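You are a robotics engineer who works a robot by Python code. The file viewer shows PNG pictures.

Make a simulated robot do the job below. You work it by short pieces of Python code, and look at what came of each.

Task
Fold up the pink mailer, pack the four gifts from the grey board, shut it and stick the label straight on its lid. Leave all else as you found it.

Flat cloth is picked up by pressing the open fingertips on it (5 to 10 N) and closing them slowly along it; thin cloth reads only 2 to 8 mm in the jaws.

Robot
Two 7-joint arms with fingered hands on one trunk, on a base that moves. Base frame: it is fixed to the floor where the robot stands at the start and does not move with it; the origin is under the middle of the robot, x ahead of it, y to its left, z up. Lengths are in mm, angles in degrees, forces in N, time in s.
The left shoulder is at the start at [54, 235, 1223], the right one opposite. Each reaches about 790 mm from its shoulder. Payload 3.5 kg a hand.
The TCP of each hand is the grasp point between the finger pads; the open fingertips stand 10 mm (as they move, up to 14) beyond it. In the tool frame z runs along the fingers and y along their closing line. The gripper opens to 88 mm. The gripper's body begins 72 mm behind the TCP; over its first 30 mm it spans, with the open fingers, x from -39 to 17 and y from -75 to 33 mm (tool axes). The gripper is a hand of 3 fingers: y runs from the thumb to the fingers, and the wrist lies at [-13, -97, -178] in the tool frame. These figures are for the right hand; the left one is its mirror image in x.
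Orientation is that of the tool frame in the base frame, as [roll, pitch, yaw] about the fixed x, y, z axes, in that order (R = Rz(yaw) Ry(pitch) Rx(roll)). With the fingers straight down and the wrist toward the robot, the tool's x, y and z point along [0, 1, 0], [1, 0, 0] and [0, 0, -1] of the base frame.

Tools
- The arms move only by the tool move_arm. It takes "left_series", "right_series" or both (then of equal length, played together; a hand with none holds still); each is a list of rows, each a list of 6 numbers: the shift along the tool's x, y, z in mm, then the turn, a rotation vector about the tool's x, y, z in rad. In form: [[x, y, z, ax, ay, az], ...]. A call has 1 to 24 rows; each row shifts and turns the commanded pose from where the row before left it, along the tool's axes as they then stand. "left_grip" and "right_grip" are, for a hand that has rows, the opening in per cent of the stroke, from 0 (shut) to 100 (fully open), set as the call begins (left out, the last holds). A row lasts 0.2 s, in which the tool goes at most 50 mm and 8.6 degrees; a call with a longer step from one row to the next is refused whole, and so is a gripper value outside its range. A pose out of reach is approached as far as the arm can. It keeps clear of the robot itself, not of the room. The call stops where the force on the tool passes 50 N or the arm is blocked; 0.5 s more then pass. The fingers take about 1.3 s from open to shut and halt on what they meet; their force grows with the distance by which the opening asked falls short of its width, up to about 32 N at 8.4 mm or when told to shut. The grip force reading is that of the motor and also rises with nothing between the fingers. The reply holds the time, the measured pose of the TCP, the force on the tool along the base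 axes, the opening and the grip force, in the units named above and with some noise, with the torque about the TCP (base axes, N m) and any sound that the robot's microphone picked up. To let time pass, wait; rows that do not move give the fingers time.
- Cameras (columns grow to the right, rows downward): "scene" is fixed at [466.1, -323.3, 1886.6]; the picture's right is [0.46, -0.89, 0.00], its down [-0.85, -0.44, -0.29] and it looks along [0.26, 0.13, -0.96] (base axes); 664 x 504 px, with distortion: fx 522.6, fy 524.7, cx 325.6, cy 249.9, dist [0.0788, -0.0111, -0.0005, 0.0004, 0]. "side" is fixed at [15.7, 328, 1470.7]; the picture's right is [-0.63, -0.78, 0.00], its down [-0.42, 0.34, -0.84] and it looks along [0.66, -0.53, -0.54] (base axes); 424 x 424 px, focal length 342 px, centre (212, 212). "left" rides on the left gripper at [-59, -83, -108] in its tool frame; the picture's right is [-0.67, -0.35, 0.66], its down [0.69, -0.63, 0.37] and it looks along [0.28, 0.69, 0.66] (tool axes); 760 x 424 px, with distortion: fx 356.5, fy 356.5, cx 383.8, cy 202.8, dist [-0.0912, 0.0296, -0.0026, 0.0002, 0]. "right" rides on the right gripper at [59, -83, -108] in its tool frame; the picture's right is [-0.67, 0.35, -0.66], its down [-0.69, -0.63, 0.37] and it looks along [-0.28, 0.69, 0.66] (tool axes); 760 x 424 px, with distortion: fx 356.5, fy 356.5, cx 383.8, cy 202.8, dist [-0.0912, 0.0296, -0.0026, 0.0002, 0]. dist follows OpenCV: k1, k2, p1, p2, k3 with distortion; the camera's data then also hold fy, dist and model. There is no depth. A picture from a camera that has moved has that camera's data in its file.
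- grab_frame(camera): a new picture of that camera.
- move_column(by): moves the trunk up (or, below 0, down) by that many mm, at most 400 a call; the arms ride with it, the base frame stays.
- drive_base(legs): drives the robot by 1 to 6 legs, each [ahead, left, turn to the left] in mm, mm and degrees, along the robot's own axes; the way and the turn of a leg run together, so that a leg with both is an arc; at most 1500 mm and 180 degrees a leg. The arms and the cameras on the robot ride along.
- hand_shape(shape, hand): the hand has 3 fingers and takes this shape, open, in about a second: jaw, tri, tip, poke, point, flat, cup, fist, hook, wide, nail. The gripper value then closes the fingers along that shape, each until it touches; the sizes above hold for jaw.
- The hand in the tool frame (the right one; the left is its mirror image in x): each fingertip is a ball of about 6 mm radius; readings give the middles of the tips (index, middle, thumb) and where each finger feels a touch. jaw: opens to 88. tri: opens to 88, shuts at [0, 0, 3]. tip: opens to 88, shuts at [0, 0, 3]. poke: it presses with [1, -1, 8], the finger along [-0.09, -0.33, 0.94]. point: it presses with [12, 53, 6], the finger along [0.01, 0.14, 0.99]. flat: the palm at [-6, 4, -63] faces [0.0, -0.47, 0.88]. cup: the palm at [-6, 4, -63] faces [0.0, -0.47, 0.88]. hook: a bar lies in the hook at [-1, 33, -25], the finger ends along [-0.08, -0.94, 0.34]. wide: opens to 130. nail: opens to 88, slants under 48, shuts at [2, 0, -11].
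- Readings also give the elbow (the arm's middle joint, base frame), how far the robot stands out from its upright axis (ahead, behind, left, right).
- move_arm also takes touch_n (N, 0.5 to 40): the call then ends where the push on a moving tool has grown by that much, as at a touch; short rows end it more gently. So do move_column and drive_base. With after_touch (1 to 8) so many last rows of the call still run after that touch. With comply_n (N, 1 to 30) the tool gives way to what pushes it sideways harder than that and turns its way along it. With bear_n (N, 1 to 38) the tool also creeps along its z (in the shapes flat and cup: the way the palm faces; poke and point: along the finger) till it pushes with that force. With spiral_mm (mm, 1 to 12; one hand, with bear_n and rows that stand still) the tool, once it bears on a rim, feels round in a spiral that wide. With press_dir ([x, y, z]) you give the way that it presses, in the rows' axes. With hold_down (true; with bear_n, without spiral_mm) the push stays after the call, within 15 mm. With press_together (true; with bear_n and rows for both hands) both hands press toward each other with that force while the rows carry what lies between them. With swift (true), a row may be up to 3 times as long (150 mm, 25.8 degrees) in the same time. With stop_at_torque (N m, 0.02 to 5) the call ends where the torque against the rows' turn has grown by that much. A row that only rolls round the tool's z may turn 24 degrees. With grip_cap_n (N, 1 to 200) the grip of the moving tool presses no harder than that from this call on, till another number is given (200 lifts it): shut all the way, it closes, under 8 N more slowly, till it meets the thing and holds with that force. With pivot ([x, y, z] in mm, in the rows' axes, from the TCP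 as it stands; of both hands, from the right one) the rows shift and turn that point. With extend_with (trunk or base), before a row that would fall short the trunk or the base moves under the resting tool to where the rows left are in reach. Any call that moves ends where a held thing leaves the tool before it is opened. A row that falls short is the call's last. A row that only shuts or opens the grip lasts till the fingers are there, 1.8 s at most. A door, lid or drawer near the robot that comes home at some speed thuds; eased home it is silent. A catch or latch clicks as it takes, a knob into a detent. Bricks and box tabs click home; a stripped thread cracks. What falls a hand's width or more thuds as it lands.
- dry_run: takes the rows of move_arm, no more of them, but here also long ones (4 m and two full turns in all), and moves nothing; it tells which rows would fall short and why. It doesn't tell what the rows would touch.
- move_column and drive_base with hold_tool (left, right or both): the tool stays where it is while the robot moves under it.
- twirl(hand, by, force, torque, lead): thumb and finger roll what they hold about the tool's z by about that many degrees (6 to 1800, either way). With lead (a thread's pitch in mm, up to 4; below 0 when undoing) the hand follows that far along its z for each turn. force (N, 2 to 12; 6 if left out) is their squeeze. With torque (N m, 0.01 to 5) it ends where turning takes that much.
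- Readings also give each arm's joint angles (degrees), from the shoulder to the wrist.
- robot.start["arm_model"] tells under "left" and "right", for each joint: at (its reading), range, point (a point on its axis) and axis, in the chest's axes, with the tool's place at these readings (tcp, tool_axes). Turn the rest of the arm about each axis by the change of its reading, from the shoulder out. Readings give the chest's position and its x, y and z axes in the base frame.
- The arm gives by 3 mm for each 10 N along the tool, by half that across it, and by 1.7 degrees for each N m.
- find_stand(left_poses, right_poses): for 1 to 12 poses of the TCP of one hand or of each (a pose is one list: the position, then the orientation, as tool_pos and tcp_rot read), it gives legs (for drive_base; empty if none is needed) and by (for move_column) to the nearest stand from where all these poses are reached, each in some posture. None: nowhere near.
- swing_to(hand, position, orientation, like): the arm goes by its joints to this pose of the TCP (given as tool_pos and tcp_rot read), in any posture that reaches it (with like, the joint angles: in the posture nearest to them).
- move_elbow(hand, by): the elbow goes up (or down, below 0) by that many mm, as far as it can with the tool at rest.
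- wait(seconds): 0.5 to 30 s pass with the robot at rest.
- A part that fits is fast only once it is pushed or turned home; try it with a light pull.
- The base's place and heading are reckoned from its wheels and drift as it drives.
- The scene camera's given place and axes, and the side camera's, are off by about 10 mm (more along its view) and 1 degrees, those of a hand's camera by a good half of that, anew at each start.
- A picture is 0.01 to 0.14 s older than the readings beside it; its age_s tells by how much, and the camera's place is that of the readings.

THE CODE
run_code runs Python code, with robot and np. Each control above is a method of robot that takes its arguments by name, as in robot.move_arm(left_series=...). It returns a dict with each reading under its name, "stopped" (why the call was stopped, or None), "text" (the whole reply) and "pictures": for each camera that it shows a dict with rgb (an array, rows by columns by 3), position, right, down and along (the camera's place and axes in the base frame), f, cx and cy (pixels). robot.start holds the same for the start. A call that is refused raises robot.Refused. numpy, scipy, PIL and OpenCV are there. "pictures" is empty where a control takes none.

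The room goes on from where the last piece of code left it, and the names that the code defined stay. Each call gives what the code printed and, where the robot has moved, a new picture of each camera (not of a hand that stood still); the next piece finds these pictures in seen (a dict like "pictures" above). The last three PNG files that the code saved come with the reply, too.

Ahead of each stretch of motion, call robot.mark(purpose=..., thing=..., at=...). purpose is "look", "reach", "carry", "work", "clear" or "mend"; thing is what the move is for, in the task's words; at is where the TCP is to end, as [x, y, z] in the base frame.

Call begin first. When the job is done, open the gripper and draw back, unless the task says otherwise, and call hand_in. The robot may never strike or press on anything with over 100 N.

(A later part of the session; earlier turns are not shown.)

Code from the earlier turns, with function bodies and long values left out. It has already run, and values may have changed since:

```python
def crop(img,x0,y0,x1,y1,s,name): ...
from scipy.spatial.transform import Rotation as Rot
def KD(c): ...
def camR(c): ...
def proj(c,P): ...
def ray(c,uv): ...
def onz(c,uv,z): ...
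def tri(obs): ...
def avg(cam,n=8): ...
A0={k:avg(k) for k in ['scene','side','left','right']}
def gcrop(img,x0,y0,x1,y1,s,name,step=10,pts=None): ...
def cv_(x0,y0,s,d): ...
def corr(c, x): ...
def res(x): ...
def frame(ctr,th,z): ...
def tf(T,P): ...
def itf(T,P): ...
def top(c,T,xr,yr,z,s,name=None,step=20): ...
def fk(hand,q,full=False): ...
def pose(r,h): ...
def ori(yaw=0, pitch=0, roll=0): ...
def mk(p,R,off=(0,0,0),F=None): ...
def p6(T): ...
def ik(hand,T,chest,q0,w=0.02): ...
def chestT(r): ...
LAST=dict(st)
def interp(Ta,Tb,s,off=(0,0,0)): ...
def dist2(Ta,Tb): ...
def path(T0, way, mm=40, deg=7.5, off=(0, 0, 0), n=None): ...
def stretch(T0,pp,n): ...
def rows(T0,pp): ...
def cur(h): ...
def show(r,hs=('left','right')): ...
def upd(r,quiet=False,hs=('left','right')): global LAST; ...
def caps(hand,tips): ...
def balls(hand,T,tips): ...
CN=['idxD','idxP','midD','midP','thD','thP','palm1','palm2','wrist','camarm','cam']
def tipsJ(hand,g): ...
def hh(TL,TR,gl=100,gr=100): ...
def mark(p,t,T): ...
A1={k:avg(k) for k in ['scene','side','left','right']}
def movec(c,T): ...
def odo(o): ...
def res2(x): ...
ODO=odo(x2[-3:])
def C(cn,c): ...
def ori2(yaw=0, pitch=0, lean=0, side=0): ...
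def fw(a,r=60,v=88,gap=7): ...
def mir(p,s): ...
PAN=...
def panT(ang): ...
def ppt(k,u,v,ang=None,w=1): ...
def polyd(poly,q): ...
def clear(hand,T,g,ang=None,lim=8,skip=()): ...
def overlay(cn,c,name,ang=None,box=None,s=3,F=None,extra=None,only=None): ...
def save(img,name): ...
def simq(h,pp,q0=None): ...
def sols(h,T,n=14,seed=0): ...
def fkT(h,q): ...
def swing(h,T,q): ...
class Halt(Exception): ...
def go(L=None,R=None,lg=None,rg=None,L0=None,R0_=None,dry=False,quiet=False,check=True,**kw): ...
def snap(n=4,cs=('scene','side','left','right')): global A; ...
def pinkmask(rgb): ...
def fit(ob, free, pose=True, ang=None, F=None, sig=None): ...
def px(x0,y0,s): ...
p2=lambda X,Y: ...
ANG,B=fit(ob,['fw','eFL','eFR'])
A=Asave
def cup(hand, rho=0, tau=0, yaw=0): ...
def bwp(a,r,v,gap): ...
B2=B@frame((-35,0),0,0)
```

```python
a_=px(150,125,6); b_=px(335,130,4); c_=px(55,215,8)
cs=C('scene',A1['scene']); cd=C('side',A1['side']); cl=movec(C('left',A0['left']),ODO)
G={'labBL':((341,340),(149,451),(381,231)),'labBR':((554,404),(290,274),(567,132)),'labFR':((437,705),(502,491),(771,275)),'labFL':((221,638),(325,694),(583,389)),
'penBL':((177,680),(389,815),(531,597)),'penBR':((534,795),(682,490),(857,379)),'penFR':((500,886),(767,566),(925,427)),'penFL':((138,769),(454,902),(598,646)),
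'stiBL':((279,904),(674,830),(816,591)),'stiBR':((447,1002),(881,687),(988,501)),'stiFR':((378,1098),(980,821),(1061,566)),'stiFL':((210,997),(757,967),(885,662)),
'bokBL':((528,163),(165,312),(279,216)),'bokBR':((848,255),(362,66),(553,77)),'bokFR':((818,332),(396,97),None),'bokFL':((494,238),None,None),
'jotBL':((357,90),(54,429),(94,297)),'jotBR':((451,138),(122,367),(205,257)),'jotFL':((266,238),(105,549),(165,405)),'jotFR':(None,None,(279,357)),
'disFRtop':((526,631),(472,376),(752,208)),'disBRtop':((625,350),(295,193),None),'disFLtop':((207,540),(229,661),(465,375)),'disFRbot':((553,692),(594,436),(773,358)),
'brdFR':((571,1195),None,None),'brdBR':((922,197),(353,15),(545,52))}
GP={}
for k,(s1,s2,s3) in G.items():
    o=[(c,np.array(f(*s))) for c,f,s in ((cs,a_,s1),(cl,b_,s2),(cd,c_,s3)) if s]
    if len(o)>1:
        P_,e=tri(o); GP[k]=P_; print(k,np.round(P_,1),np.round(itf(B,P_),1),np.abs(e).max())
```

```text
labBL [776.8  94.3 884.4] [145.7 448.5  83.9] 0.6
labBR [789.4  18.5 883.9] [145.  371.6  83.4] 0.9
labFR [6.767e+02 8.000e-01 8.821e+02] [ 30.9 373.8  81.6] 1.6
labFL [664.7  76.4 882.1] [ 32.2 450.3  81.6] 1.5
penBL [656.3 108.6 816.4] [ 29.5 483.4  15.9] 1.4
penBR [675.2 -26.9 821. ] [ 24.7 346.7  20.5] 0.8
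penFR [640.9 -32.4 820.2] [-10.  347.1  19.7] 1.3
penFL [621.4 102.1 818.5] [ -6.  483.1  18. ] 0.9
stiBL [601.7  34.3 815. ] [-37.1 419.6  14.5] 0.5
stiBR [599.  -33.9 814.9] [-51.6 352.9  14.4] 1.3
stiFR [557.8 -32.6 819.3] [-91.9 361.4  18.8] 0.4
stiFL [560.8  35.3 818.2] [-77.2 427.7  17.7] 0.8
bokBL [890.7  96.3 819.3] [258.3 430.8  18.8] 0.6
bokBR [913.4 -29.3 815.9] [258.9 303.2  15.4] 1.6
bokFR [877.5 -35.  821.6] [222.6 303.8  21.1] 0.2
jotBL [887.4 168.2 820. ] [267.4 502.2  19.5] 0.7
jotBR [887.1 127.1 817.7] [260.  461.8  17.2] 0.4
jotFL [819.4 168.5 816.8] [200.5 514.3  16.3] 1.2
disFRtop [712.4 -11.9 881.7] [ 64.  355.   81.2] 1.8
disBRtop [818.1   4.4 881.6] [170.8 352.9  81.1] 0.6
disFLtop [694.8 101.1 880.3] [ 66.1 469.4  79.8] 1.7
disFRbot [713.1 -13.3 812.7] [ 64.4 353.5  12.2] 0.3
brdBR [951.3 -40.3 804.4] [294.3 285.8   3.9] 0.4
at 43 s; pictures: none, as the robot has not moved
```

```python
G0=B.copy()
BOX={'disp':((30,352,0),(172,471,85)),'gifts':((-112,283,0),(296,530,23))}
def obst(hand,T,g,q=None,lim=20):
    tips=tipsJ(hand,g) if np.isscalar(g) else g
    P,r,I=balls(hand,T,tips); nm=[CN[i] for i in I]
    if q is not None:
        pts=tf(chestT(LAST),fk(hand,q,True)[2]); e=np.linspace(pts[5],pts[3],12); P=np.r_[P,e]; r=np.r_[r,[50]*12]; nm+=['forearm']*12
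    Q=itf(G0,P); o=[]
    for k,(lo,hi) in BOX.items():
        d=np.linalg.norm(np.maximum(np.maximum(np.array(lo)-Q,Q-hi),0),axis=1)-r
        if d.min()<lim: o.append((k,nm[d.argmin()],round(float(d.min()))))
    return o
def audit(h,pp,g,other=None,go_=None,ang=None,lim=8,every=1,skip=()):
    qs=simq(h,pp)
    for i,(T,q) in enumerate(zip(pp,qs)):
        if i%every and i!=len(pp)-1: continue
        gg=g[i] if isinstance(g,list) else g
        an=ang[i] if isinstance(ang,list) else ang
        s=''
        if other is not None:
            To=other[i] if isinstance(other,list) else other
            s=hh(T,To,gg,go_) if h=='left' else hh(To,T,go_,gg)
        print(i,np.round(itf(B,T[:3,3])).astype(int).tolist(),clear(h,T,gg,an,lim,skip),obst(h,T,gg,q[0]),s,q[0],float(q[1]),q[2])
FL=(2,50,3)
B2=B@frame((-35,0),0,0)
keys=[mk((-112,130,85),cup('left',-75,58),(0,0,0)),mk((-60,165,115),cup('left',-35,50)),mk((20,175,115),cup('left',15,35)),mk((85,180,95),cup('left',58,18)),mk((153,182,30),cup('left',88,8),FL,B2)]
pl=path(cur('left'),keys,45,8.4); print(len(pl))
Rpin=mk((-76,45,52),ori(0,3))
keysR=[mk((22,-32,45),ori(80,1)),mk((-20,-5,100),ori(50,2)),mk((-76,45,98),ori(0,3)),Rpin]
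pr=stretch(cur('right'),path(cur('right'),keysR,35,7),len(pl))
audit('left',pl,100,pr,45,every=2); audit('right',pr,45,every=2)
```

```text
25
0 [-114, 95, 55] [] [] (112, 'midD', 'idxP') [25, 50, -52, 111, -85, 36, 104] 0.0 [-297, 489, 218]
2 [-112, 130, 85] [] [] (126, 'midD', 'idxP') [22, 57, -46, 115, -80, 36, 113] 0.0 [-315, 515, 240]
4 [-91, 144, 97] [] [] (108, 'midD', 'idxP') [21, 59, -45, 117, -81, 27, 133] 0.0 [-321, 524, 250]
6 [-70, 158, 109] [] [] (103, 'idxD', 'idxP') [21, 62, -45, 119, -94, 19, 166] 0.0 [-322, 533, 264]
8 [-49, 166, 115] [] [] (102, 'idxD', 'idxP') [5, 36, -15, 118, -125, 54, 171] 0.0 [-380, 452, 159]
10 [-26, 169, 115] [] [] (110, 'idxD', 'idxP') [6, 16, -2, 116, -145, 77, 171] 0.0 [-379, 364, 118]
12 [-3, 172, 115] [] [] (126, 'idxD', 'idxP') [10, 1, 9, 113, -163, 93, 171] 0.5 [-359, 291, 109]
14 [20, 175, 115] [] [] (110, 'thD', 'idxP') [14, -3, 17, 106, -163, 96, 171] 30.5 [-339, 269, 114]
16 [42, 177, 108] [] [] (104, 'thD', 'idxP') [21, -4, 24, 94, -163, 102, 171] 57.1 [-306, 266, 124]
18 [63, 178, 102] [] [] (111, 'thD', 'idxP') [29, -1, 30, 77, -163, 107, 171] 83.9 [-265, 277, 142]
20 [85, 180, 95] [] [('disp', 'forearm', 14)] (130, 'thD', 'idxP') [64, 19, 32, 3, -163, 97, 171] 100.0 [-126, 339, 299]
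22 [102, 179, 87] [] [('disp', 'forearm', 9)] (154, 'thD', 'idxP') [63, 20, 30, 3, -163, 104, 171] 107.6 [-130, 344, 294]
24 [118, 178, 80] [] [('disp', 'forearm', 3)] (182, 'thD', 'idxP') [62, 21, 24, 3, -163, 115, 171] 133.2 [-131, 348, 293]
0 [21, -32, 23] [] []  [43, 33, -46, 82, 99, -73, -31] 0.0 [-195, -315, 223]
2 [22, -32, 45] [] []  [43, 36, -45, 88, 94, -71, -19] 0.0 [-196, -326, 229]
4 [10, -24, 60] [] []  [42, 37, -45, 97, 85, -70, -4] 0.0 [-204, -335, 227]
6 [-1, -17, 75] [] []  [40, 37, -45, 104, 77, -72, 12] 0.0 [-211, -339, 223]
8 [-13, -10, 90] [] []  [39, 37, -44, 111, 69, -76, 28] 0.0 [-216, -338, 216]
10 [-23, -2, 100] [] []  [37, 35, -44, 116, 62, -83, 42] 0.0 [-221, -330, 207]
12 [-33, 6, 100] [] []  [35, 31, -45, 118, 55, -91, 55] 0.0 [-228, -315, 192]
14 [-42, 15, 99] [] []  [33, 26, -46, 120, 49, -99, 67] 0.0 [-237, -295, 176]
16 [-52, 24, 99] [] []  [31, 21, -46, 121, 44, -109, 77] 0.0 [-248, -270, 160]
18 [-61, 32, 99] [] []  [28, 15, -47, 121, 39, -118, 86] 0.0 [-263, -241, 145]
20 [-71, 40, 98] [] []  [25, 8, -48, 120, 34, -126, 93] 0.0 [-282, -209, 133]
22 [-76, 45, 83] [] []  [24, 7, -50, 117, 30, -126, 98] 0.0 [-291, -201, 129]
24 [-76, 45, 52] [] []  [24, 10, -53, 114, 26, -119, 99] 0.0 [-289, -217, 130]
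at 43 s; pictures: none, as the robot has not moved
```

```python
seqB=[(0,90,-3),(10,82,-3),(20,72,0),(30,62,2),(45,47,4),(60,32,5),(75,18,6),(90,6,8),(105,0,10),(120,0,12),(132,0,14),(140,0,15)]
PP=[mk((153,182,12),cup('left',90,5),FL,B2),mk((153,90,10),cup('left',90,-3),FL,B2)]+[mk(bwp(a,86,90,7),cup('left',rho,tau),FL,B2) for a,rho,tau in seqB[1:]]
for qs in ([60,30,-60,47,140,-68,110],[60,30,-60,47,-80,68,-107]):
    print('--')
    for T,q in zip(PP,simq('left',PP,qs)): print(q,obst('left',T,100,q[0]))
```

```text
--
([57, 36, -59, 44, 144, -77, 107], np.float64(0.0), [-157, 396, 278]) []
([57, 26, -57, 39, 146, -73, 104], np.float64(0.0), [-149, 345, 258]) []
([53, 30, -56, 50, 140, -63, 98], np.float64(0.0), [-165, 371, 248]) []
([50, 36, -57, 65, 128, -50, 97], np.float64(0.0), [-179, 404, 249]) []
([47, 40, -58, 76, 117, -39, 96], np.float64(0.0), [-193, 427, 249]) []
([42, 44, -57, 88, 99, -26, 95], np.float64(0.0), [-217, 449, 243]) []
([34, 45, -53, 96, 83, -17, 89], np.float64(0.0), [-249, 460, 222]) []
([31, 46, -56, 99, 74, -4, 77], np.float64(0.0), [-269, 470, 217]) []
([28, 48, -59, 101, 63, 7, 69], np.float64(0.0), [-281, 476, 214]) []
([24, 48, -58, 103, 58, 10, 64], np.float64(0.0), [-300, 480, 207]) []
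([18, 46, -53, 107, 58, 4, 61], np.float64(0.0), [-328, 479, 193]) []
([13, 45, -50, 108, 56, 1, 60], np.float64(0.0), [-349, 476, 184]) []
([11, 44, -50, 109, 56, 0, 59], np.float64(0.0), [-359, 474, 180]) []
--
([57, 36, -60, 44, -78, 77, -117], np.float64(0.0), [-156, 397, 279]) []
([57, 26, -57, 38, -75, 73, -117], np.float64(0.0), [-149, 345, 259]) []
([53, 29, -55, 50, -76, 64, -116], np.float64(0.0), [-165, 370, 246]) []
([49, 35, -54, 65, -81, 52, -108], np.float64(0.0), [-182, 402, 243]) []
([46, 39, -54, 76, -87, 42, -104], np.float64(0.0), [-198, 424, 241]) []
([40, 43, -53, 88, -98, 29, -99], np.float64(0.0), [-223, 446, 233]) []
([33, 44, -52, 96, -106, 19, -101], np.float64(0.0), [-252, 458, 218]) []
([30, 46, -55, 99, -107, 4, -106], np.float64(0.0), [-269, 469, 216]) []
([28, 48, -59, 101, -112, -7, -108], np.float64(0.0), [-281, 476, 215]) []
([25, 48, -59, 103, -115, -10, -112], np.float64(0.0), [-298, 480, 208]) []
([18, 47, -54, 107, -118, -5, -118], np.float64(0.0), [-327, 479, 194]) []
([13, 45, -50, 108, -121, -1, -122], np.float64(0.0), [-349, 476, 184]) []
([11, 44, -50, 109, -123, 0, -123], np.float64(0.0), [-359, 474, 180]) []
at 43 s; pictures: none, as the robot has not moved
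```

```python
def swingcheck(h,Tg,qg,q0=None,g=0,other=None,go_=100,n=11):
    q0=np.array(LAST[h+'_joint angles'] if q0 is None else q0,float)
    q1,e=ik(h,Tg,chestT(LAST),np.array(qg,float)); print('goal',np.round(q1),round(e,2))
    for s in np.linspace(0,1,n):
        q=q0+(q1-q0)*s; T=fkT(h,q)
        print('  ',np.round(itf(B,T[:3,3])),clear(h,T,g,lim=25),obst(h,T,g,q),(hh(T,other,g,go_) if h=='left' else hh(other,T,go_,g)) if other is not None else '')
    return q1
Lup=mk((-105,140,105),cup('left',-80,58))
qup=simq('left',path(cur('left'),[Lup]))[-1][0]; print(qup)
Lw=mk((150,185,75),cup('left',85,10),FL,B2)
q1=swingcheck('left',Lw,[57,40,-59,55,140,-70,107],qup,100,Rpin,45)
q1=swingcheck('left',Lw,[57,40,-59,55,140,-70,107],None,0,cur('right'),100)
```

```text
[23, 58, -44, 115, -76, 42, 106]
goal [ 60.  48. -62.  67. 137. -69. 118.] 0.01
   [-109.  139.  102.] [] [] (28, 'idxD', 'palm1')
   [-61. 128. 133.] [] [] (43, 'idxD', 'palm1')
   [ -5. 131. 154.] [] [] (81, 'thD', 'palm1')
   [ 52. 147. 161.] [] [] (103, 'thD', 'palm1')
   [101. 171. 153.] [] [] (138, 'thD', 'idxP')
   [135. 194. 134.] [] [] (168, 'thD', 'idxP')
   [152. 212. 110.] [] [] (188, 'thD', 'idxP')
   [153. 220.  91.] [] [] (197, 'thD', 'idxP')
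   [143. 215.  84.] [] [] (195, 'thD', 'idxP')
   [127. 200.  94.] [] [] (189, 'thD', 'idxP')
   [113. 179. 125.] [] [] (182, 'midD', 'idxP')
goal [ 60.  48. -62.  67. 137. -69. 118.] 0.01
   [-117.   78.   42.] [('fw', 'midD', 20.3), ('eFL', 'thP', 24.4)] [] (118, 'midD', 'idxP')
   [-72.  71.  71.] [('fw', 'thD', -3.1), ('eFL', 'thD', 5.7)] [] (80, 'midD', 'idxP')
   [-18.  78.  91.] [] [] (64, 'midD', 'idxP')
   [ 38.  98. 100.] [] [] (80, 'thD', 'midP')
   [ 87. 127.  96.] [] [] (113, 'thD', 'midP')
   [122. 158.  85.] [] [] (151, 'thD', 'midP')
   [140. 184.  70.] [] [] (179, 'thD', 'midP')
   [143. 200.  61.] [] [] (193, 'thD', 'midP')
   [135. 203.  64.] [] [] (193, 'thD', 'midP')
   [123. 195.  84.] [] [] (184, 'thD', 'midP')
   [113. 179. 125.] [] [] (176, 'midD', 'midP')
at 43 s; pictures: none, as the robot has not moved
```

```python
Rmid=mk((-15,-35,100),ori(45,2))
mark('clear','pink mailer',Lup)
go(L=path(cur('left'),[mk((-120,100,70),cup('left',-86,60)),Lup],30),R=path(cur('right'),[mk((21,-33,40),ori(80,1)),Rmid],30,7.5),lg=100,rg=50)
mark('reach','back wall of the pink mailer',Lw)
q1,e=ik('left',Lw,chestT(LAST),np.array([60,48,-62,67,137,-69,118.])); swing('left',Lw,q1)
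Rpin=mk((-76,38,52),ori(0,3))
pr=path(cur('right'),[mk((-76,38,98),ori(0,3)),Rpin],30,7)
Lwait=mk((153,184,24),cup('left',90,5),FL,B2)
go(L=path(cur('left'),[Lwait]),R=pr,dry=True)
```

```text
t 45.3 stopped None
left tcpB [-105.2  140.9  105.9] F [-0.5 -0.2 -0.6] w 81.5 ff 0.1 tipsB [[-101.4, 99.3, 128.1], [-87.0, 98.7, 128.9], [-114.7, 182.2, 78.9]] q [22.0, 58.0, -43.0, 116.0, -77.0, 42.0, 106.0] elb [316.0, 87.0, 1051.0]
right tcpB [-14.3 -36.3  93.9] F [ 0.2 -0.2 -0.4] w 44.0 ff 0.0 tipsB [[1.3, -13.9, 91.4], [11.6, -23.4, 91.4], [-33.6, -55.8, 89.7]] q [37.0, 41.0, -44.0, 116.0, 63.0, -79.0, 42.0] elb [550.0, -767.0, 1024.0]
  > left joints allow a turn about the tool's z of: [230.0, -10.0]
  > right joints allow a turn about the tool's z of: [90.0, -270.0]
t 49.0 stopped None
left tcpB [112.5 179.8 123.5] F [ 1.6  0.2 -0.2] w 81.5 ff 0.0 tipsB [[121.0, 185.6, 76.3], [107.3, 186.0, 72.7], [109.1, 170.0, 172.6]] q [59.0, 49.0, -60.0, 69.0, 135.0, -69.0, 120.0] elb [467.0, 39.0, 1116.0]
every row is in reach
left fingertips at the last pose, as now bent (base frame): [[803.0, -171.0, 828.0], [789.0, -173.0, 826.0], [799.0, -178.0, 926.0]]
right fingertips at the last pose, as now bent (base frame): [[655.0, -339.0, 850.0], [658.0, -353.0, 851.0], [601.0, -354.0, 848.0]]
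at 49 s; pictures: scene, right, left, side
```

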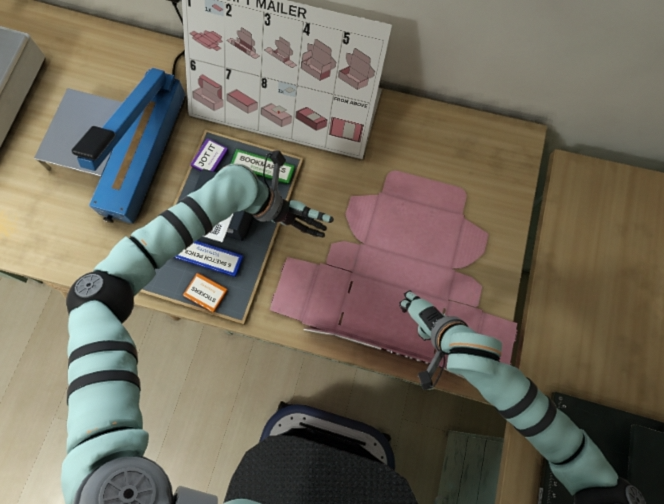

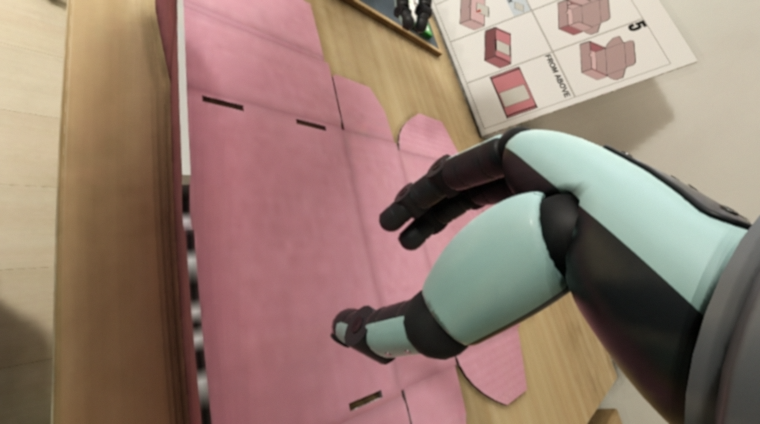

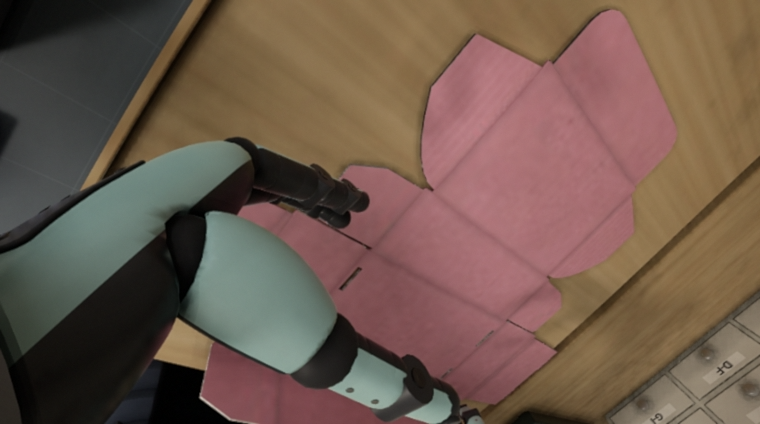

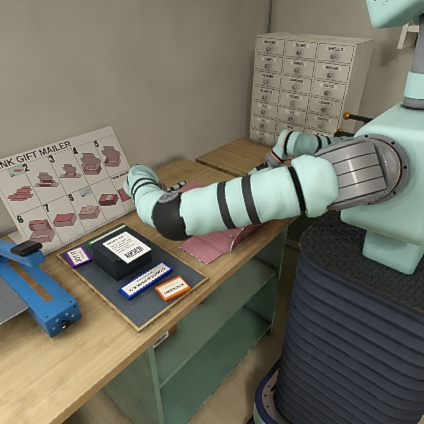

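```python
snap(3)
overlay('left',A['left'],'a.png',box=(180,0,700,424),s=2)
overlay('right',A['right'],'b.png',box=(100,0,620,424),s=2)
mark('reach','front wall of the pink mailer',Rpin)
r=go(L=path(cur('left'),[Lwait]),R=pr)
```

```text
t 54.5 stopped None
left tcpB [119.5 181.3  74.8] F [ 0.3 -0.2 -0.4] w 81.5 ff 0.1 tipsB [[124.4, 182.8, 26.8], [110.5, 183.0, 24.2], [119.7, 176.0, 124.7]] q [56.0, 39.0, -57.0, 50.0, 143.0, -77.0, 110.0] elb [484.0, 1.0, 1082.0]
right tcpB [-77.   38.7  52.5] F [0.2 0.2 0.6] w 44.0 ff 0.1 tipsB [[-50.1, 43.6, 50.7], [-49.4, 29.6, 50.7], [-104.3, 38.5, 47.6]] q [26.0, 13.0, -56.0, 116.0, 30.0, -121.0, 104.0] elb [479.0, -648.0, 935.0]
  > left joints allow a turn about the tool's z of: [110.0, -20.0]
  > right joints allow a turn about the tool's z of: [30.0, -330.0]
at 55 s; pictures: scene, right, left, side, a.png, b.png
```

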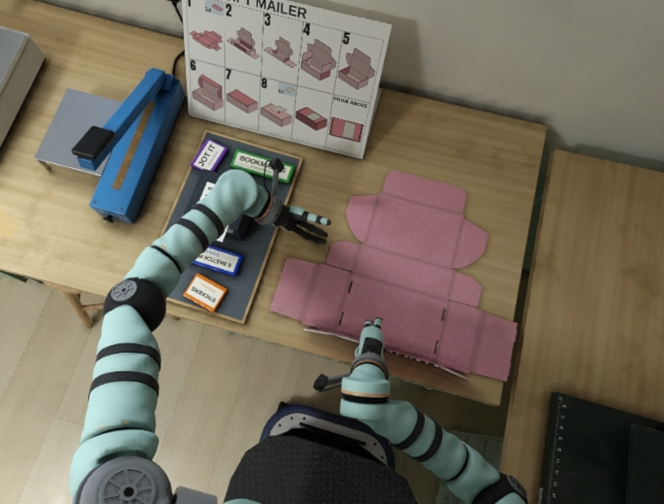

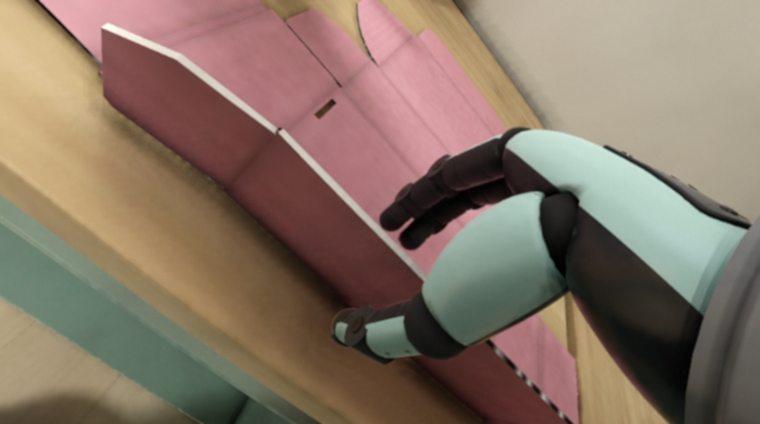

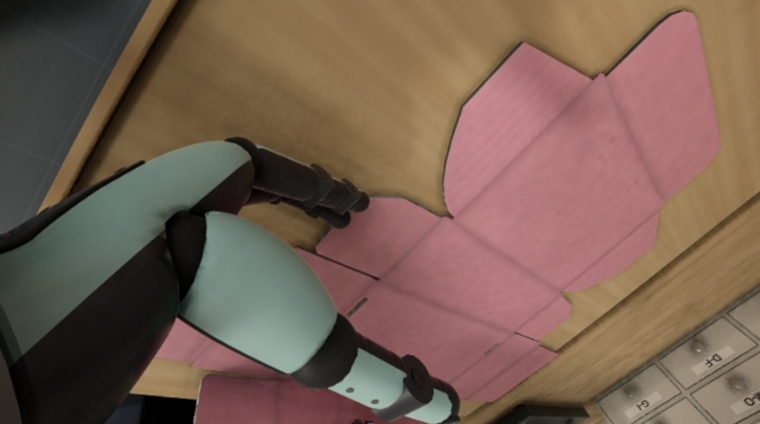

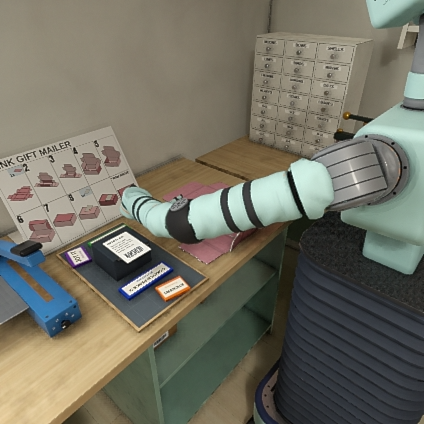

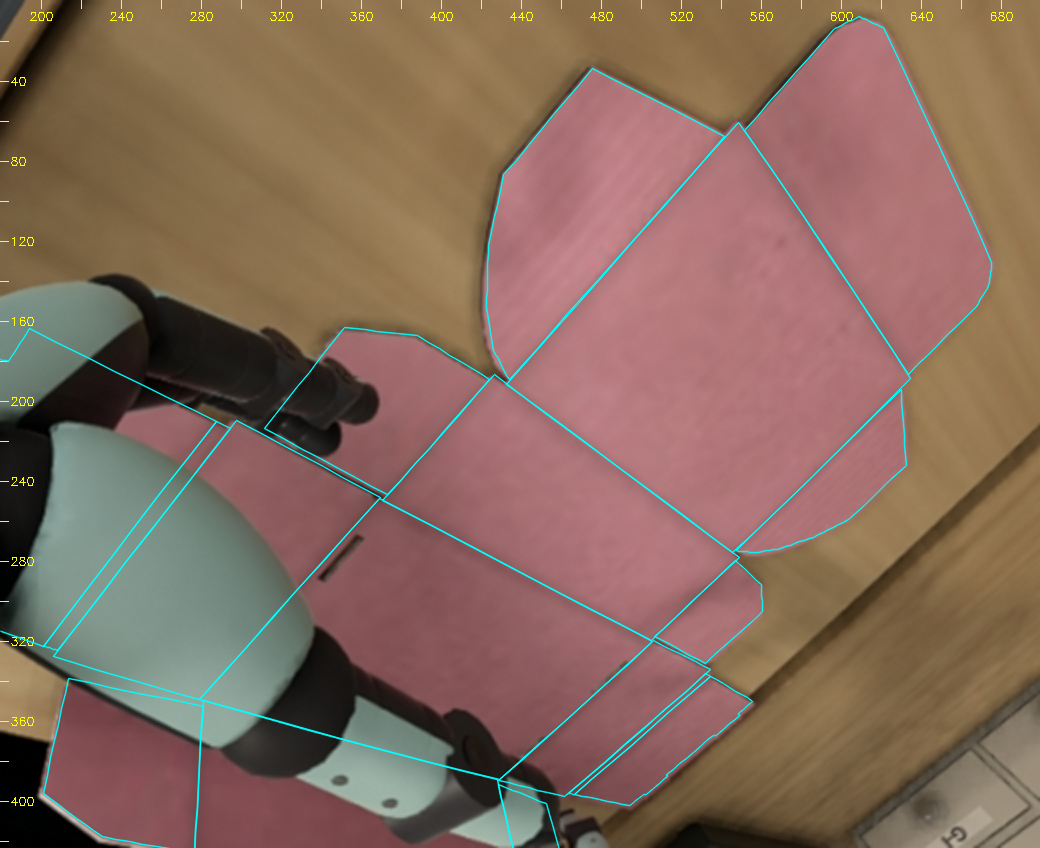

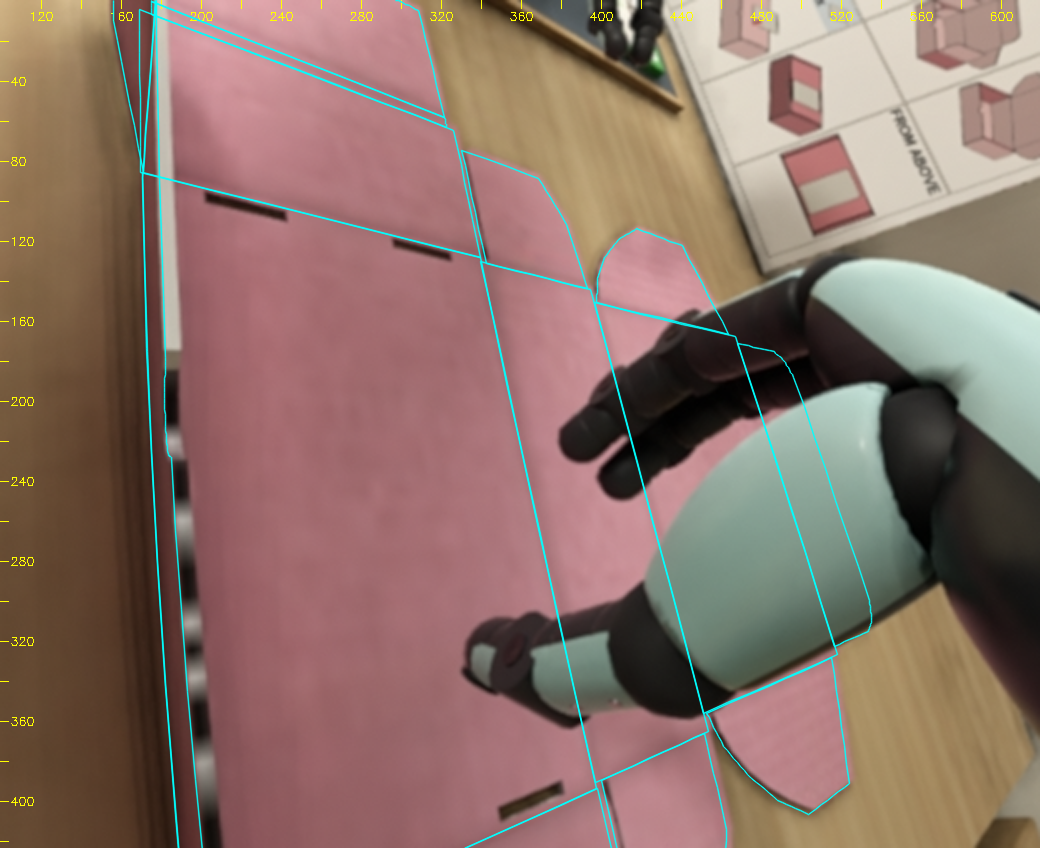

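```python
mark('reach','front wall of the pink mailer',cur('right'))
r=go(R=[cur('right')],rg=0,grip_cap_n=25)
Rl=mk((-104,40,158),Rot.from_euler('x',5,degrees=True).as_matrix()@ori(0,1))
mark('work','pink mailer',Rl)
r=go(R=path(cur('right'),[mk((-80,39,75),ori(0,3)),Rl],16))
```

```text
t 56.8 stopped None
right tcpB [-77.1  38.8  52.8] F [0.1 0.3 1.2] w 0.0 ff 25.0 tipsB [[-75.0, 44.7, 50.3], [-73.1, 29.8, 50.0], [-84.7, 39.9, 49.1]] q [27.0, 13.0, -56.0, 116.0, 31.0, -121.0, 104.0] elb [479.0, -648.0, 935.0]
  > left_mean force: [-0.01, -0.04, 0.06]
  > right_mean force: [0.04, 0.06, -0.02]
  > right_touch: [[6.5, -1.7, 3.9], [-8.9, -1.3, 3.7], [0.6, -4.8, 1.7]]
  > right joints allow a turn about the tool's z of: [30.0, -330.0]
t 59.0 stopped None
right tcpB [-103.2   39.8  157. ] F [ 0.1  0.9 -1.8] w 0.0 ff 25.4 tipsB [[-101.7, 44.8, 154.1], [-100.2, 29.0, 153.3], [-110.1, 40.0, 155.6]] q [21.0, -2.0, -43.0, 130.0, 44.0, -150.0, 104.0] elb [436.0, -583.0, 926.0]
  > right_touch: [[5.3, -1.5, 3.1], [-11.5, -1.0, 3.0], [-0.1, -4.1, 1.7]]
  > right joints allow a turn about the tool's z of: [0.0, -340.0]
at 59 s; pictures: scene, right, side
```

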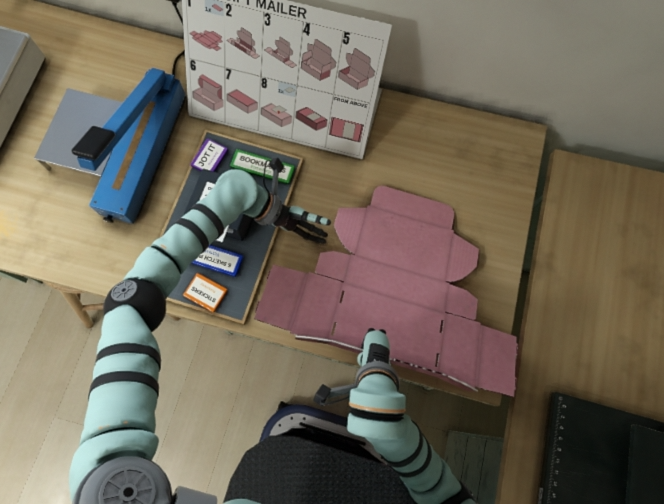

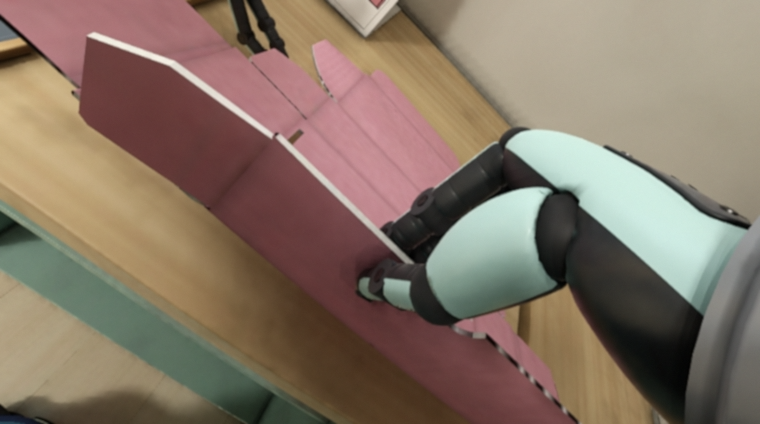

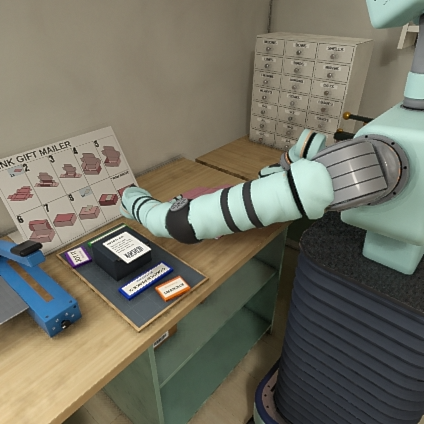

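```python
snap(3)
gcrop(A['left']['rgb'],300,0,760,424,2,'a.png',20)
gcrop(A['scene']['rgb'],280,170,500,330,5,'b.png')
gcrop(A['right']['rgb'],220,0,440,160,5,'c.png')
```

```text
at 62 s; pictures: a.png, b.png, c.png
```

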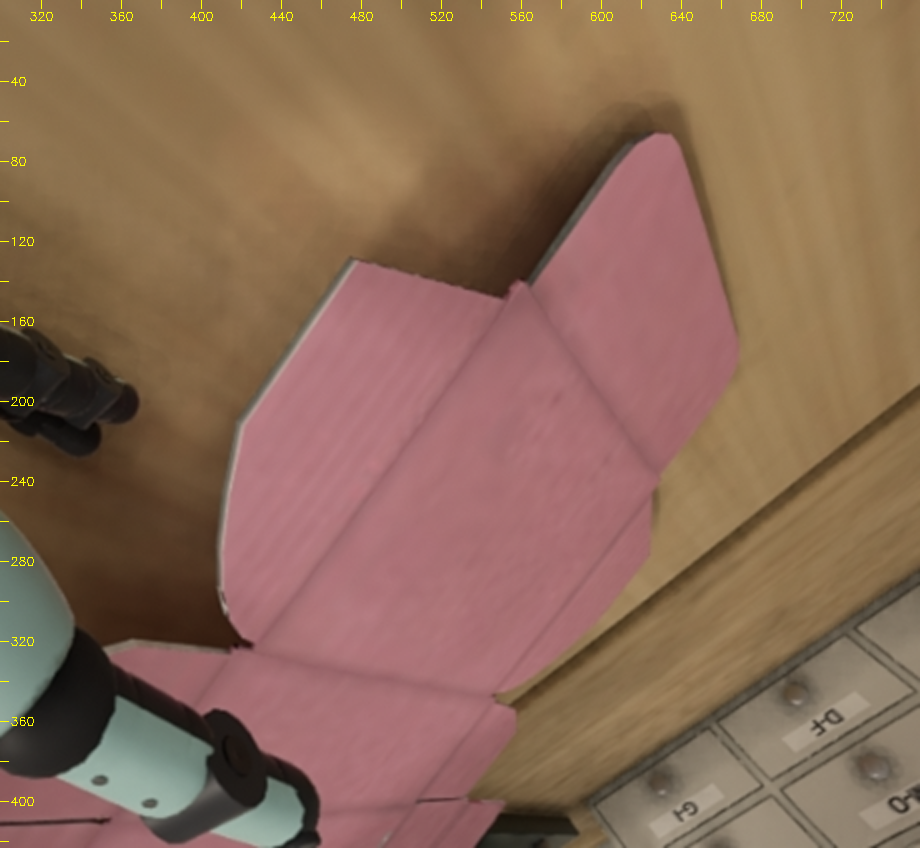

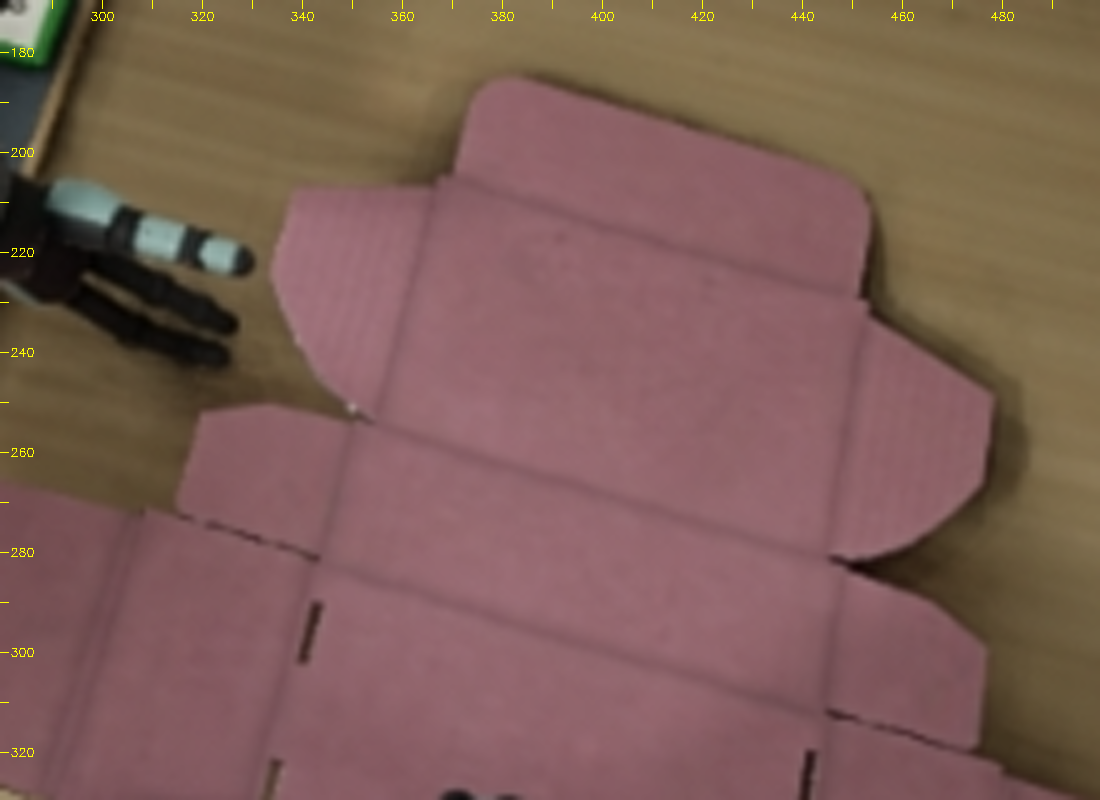

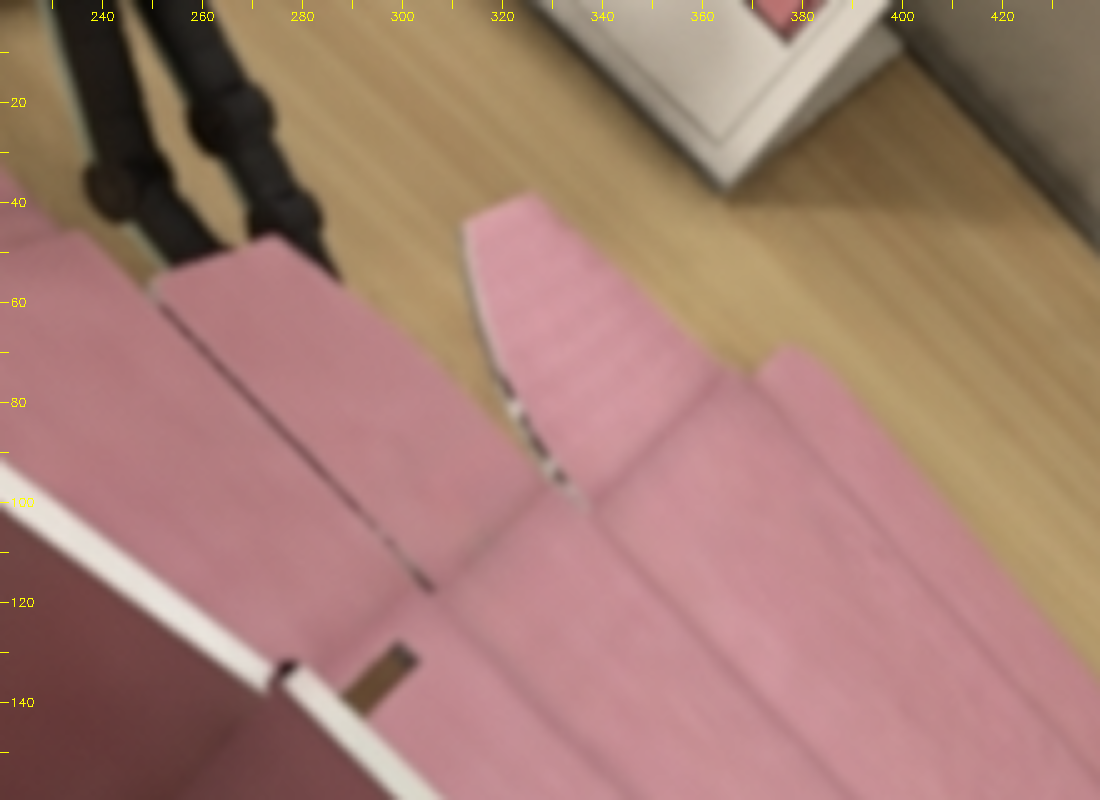

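```python
a_=px(300,0,2); b_=px(280,170,5); c_=px(220,0,5)
def T3(**o):
    P_,e=tri([(C(k,A[k]),np.array(v)) for k,v in o.items()]); Q=itf(B,P_); print(np.round(Q,1),np.abs(e).max()); return Q
hL=T3(left=a_(252,647),scene=b_(373,423),right=c_(590,515))
T3(left=a_(356,261),scene=b_(293,187),right=c_(535,194))
T3(left=a_(242,426),scene=b_(273,266),right=c_(465,222))
cB=T3(left=a_(110,820),scene=b_(320,558),right=c_(435,595))
hR=T3(left=a_(495,695),scene=b_(830,557))
d=hL-hR; print('yaw',np.degrees(np.arctan2(-d[0],d[1])),'roll',np.degrees(np.arctan2(d[2],d[1])))
```

```text
[ 89.1 110.4  58. ] 2.9
[186.3 172.2  40.7] 2.8
[144.  170.7  50.6] 4.6
[ 23.1 116.   76.2] 3.6
[ 92.4 -83.7  43.1] 0.3
yaw 0.9944707435900038 roll 4.4005212850500905
at 62 s; pictures: none, as the robot has not moved
```

```python
B2=B@frame((-33,13),1.0,0)
Lin=mk((153,88,12.5),cup('left',90,-2),FL,B2)
pl=path(cur('left'),[mk((153,160,15),cup('left',90,4),FL,B2),Lin],22)
for T in pl[1::2]+pl[-1:]: print(clear('left',T,100,lim=4,skip=list(PAN)),obst('left',T,100))
mark('reach','back wall of the pink mailer',Lin)
go(L=pl)
Rd=mk((-103,40,54.5),Rot.from_euler('x',2,degrees=True).as_matrix()@ori(0,3))
mark('work','pink mailer',Rd)
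r=go(R=path(cur('right'),[mk((-103,40,70),Rot.from_euler('x',3,degrees=True).as_matrix()@ori(0,3)),(Rd,8)],20))
```

```text
[] []
[] []
[('table', 'midP', 2.7)] []
t 63.7 stopped None
left tcpB [121.6 108.3  62.6] F [0.  0.7 0.4] w 81.5 ff 0.1 tipsB [[126.0, 104.1, 14.7], [112.1, 103.5, 12.3], [122.5, 109.0, 112.8]] q [55.0, 30.0, -55.0, 45.0, 142.0, -71.0, 108.0] elb [496.0, -37.0, 1057.0]
  > right_touch: [[4.5, -0.2, 2.4], [-10.6, -1.1, 3.0], [0.0, -3.5, 1.8]]
  > left joints allow a turn about the tool's z of: [110.0, -10.0]
t 65.7 stopped None
right tcpB [-102.3   39.7   54.5] F [0.1 0.5 0.9] w 0.0 ff 24.9 tipsB [[-101.3, 44.5, 52.6], [-100.3, 30.1, 50.9], [-110.3, 39.4, 51.9]] q [24.0, 14.0, -59.0, 120.0, 30.0, -123.0, 108.0] elb [470.0, -659.0, 935.0]
  > left_touch: [[-7.1, 25.6, -42.3], -, -]
  > right_touch: [[4.9, -2.3, 3.4], [-10.3, -1.7, 2.6], [-0.3, -5.0, 1.9]]
  > right joints allow a turn about the tool's z of: [30.0, -340.0]
at 66 s; pictures: scene, right, left, side
```

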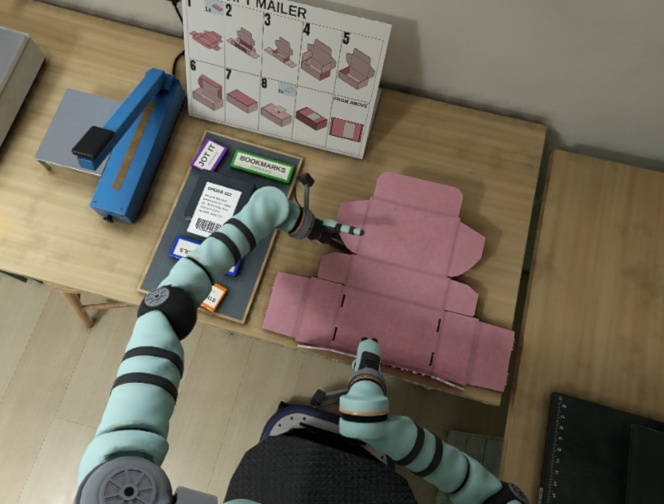

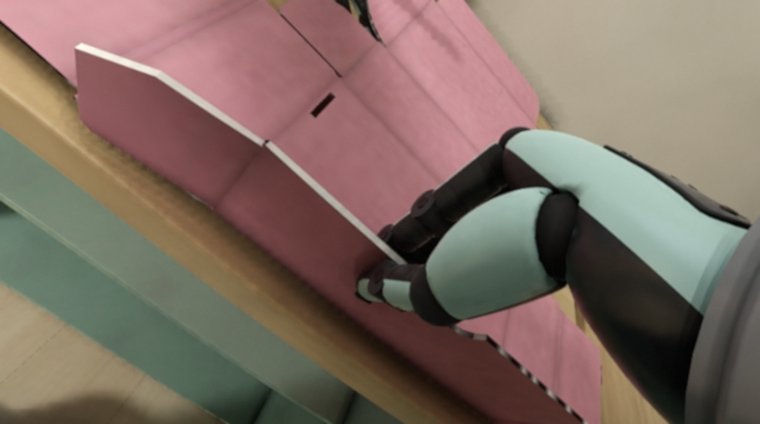

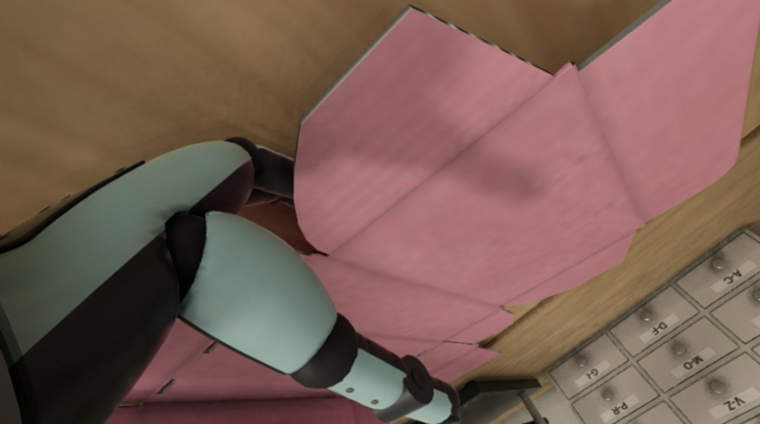

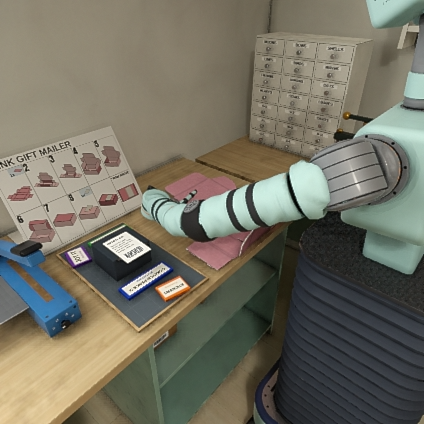

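```python
B=B2.copy(); ANG.update(fw=79,eFL=-8,eFR=-8,bw=0)
THc=(0,-7,3)
Rh=mk((-30,-70,11),ori2(90,33,4),THc)
Rh_up=mk((-30,-70,50),ori2(88,31,4),THc)
pr0=path(cur('right'),[mk((-68,22,95),ori(8,4))],22)
pr1=path(pr0[-1],[mk((-40,-25,100),ori2(50,15,0)),Rh_up],30,7.5)
audit('right',pr0+pr1+[Rh],[45]*len(pr0)+[max(0,45-10*i) for i in range(len(pr1)+1)],every=2)
print(clear('right',Rh,0,{**ANG,'bw':140},lim=10),clear('right',Rh,0,{**ANG,'bw':140,'lid':-15},lim=10))
for a,rho,tau in seqB[1:]:
    T=mk(bwp(a,86,88,7),cup('left',rho,tau),FL); g=100 if a<80 else 50
    print(a,clear('left',T,g,{**ANG,'bw':a},lim=3),obst('left',T,g),hh(T,Rh,g,0))
```

```text
0 [-68, 25, 75] [('fw', 'thD', 6.3)] []  [26, 16, -57, 123, 34, -124, 104] 0.0 [-249, -253, 137]
2 [-63, 14, 96] [] []  [30, 23, -57, 129, 38, -116, 94] 0.0 [-227, -290, 158]
4 [-54, -1, 97] [] []  [33, 37, -58, 132, 37, -91, 79] 0.0 [-215, -350, 195]
6 [-45, -17, 99] [] []  [36, 48, -59, 131, 37, -66, 62] 0.0 [-213, -395, 235]
8 [-38, -32, 93] [] []  [40, 57, -64, 126, 40, -39, 41] 0.0 [-213, -425, 275]
10 [-35, -45, 78] [] []  [54, 63, -83, 118, 40, -7, 24] 0.0 [-187, -433, 331]
12 [-32, -59, 63] [] []  [68, 61, -104, 106, 24, 22, 22] 0.0 [-153, -414, 366]
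14 [-30, -66, 17] [('floor', 'thD', 2.6), ('table', 'thD', 4.6)] []  [65, 54, -108, 90, 12, 42, 17] 0.0 [-140, -389, 334]
[('floor', 'thD', 2.6), ('lid', 'midP', -8.4), ('wR', 'wrist', -14.1), ('table', 'thD', 4.6)] [('floor', 'thD', 2.6), ('lid', 'palm2', -5.2), ('wR', 'wrist', -16.8), ('table', 'thD', 4.6)]
10 [('lid', 'midD', -0.9), ('eBL', 'midP', 2.1), ('wL', 'idxP', -9.0), ('table', 'midP', -2.6)] [] (209, 'midD', 'midD')
20 [('lid', 'midD', -0.9), ('eBL', 'midP', 2.4), ('wL', 'idxP', -7.7)] [] (197, 'thD', 'midP')
30 [('lid', 'midD', -1.1), ('wL', 'idxP', -8.8)] [] (184, 'thD', 'midP')
45 [('lid', 'idxD', -1.2), ('wL', 'idxP', -9.4)] [] (166, 'thD', 'midP')
60 [('lid', 'idxD', -1.2), ('wL', 'idxP', -9.3)] [] (150, 'thD', 'midP')
75 [('lid', 'midD', -1.2), ('wL', 'idxP', -8.5)] [] (139, 'thD', 'midP')
90 [('lid', 'idxD', 1.2), ('wL', 'idxP', -9.1)] [] (134, 'thD', 'midP')
105 [('lid', 'idxD', -1.0), ('wL', 'idxP', -9.4)] [] (132, 'thD', 'midP')
120 [('lid', 'idxD', -5.1), ('wL', 'palm1', -9.2)] [] (131, 'thD', 'idxP')
132 [('lid', 'idxD', -6.2), ('wL', 'palm1', -11.5)] [] (129, 'idxD', 'midP')
140 [('fw', 'thD', -3.0), ('lid', 'idxD', -6.0), ('eFL', 'thD', -2.6), ('wL', 'palm1', -10.5)] [] (127, 'idxD', 'midP')
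at 66 s; pictures: none, as the robot has not moved
```

```python
mark('clear','front wall of the pink mailer',pr0[-1])
go(R=[cur('right')],rg=40,quiet=True)
pr=path(cur('right'),[mk((-68,22,95),ori(8,4))],22)
go(R=pr,quiet=True)
mark('reach','pink mailer',Rh_up)
r=go(R=path(cur('right'),[mk((-40,-25,100),ori2(50,15,0)),Rh_up],30,7.5),rg=0)
snap(3)
gcrop(A['scene']['rgb'],255,160,525,410,4,'a.png')
overlay('right',A['right'],'b.png',s=1)
```

```text
t 71.3 stopped None
right tcpB [-28.7 -66.3  55.8] F [-0.2 -0.4  0. ] w 0.2 ff 24.6 tipsB [[-33.2, -67.3, 52.7], [-19.9, -65.9, 55.4], [-27.4, -66.6, 55.7]] q [74.0, 58.0, -114.0, 101.0, 24.0, 36.0, 14.0] elb [619.0, -779.0, 1179.0]
  > left_touch: [[-8.1, 27.5, -40.7], -, -]
  > right joints allow a turn about the tool's z of: [30.0, -170.0]
at 73 s; pictures: scene, right, side, a.png, b.png
```

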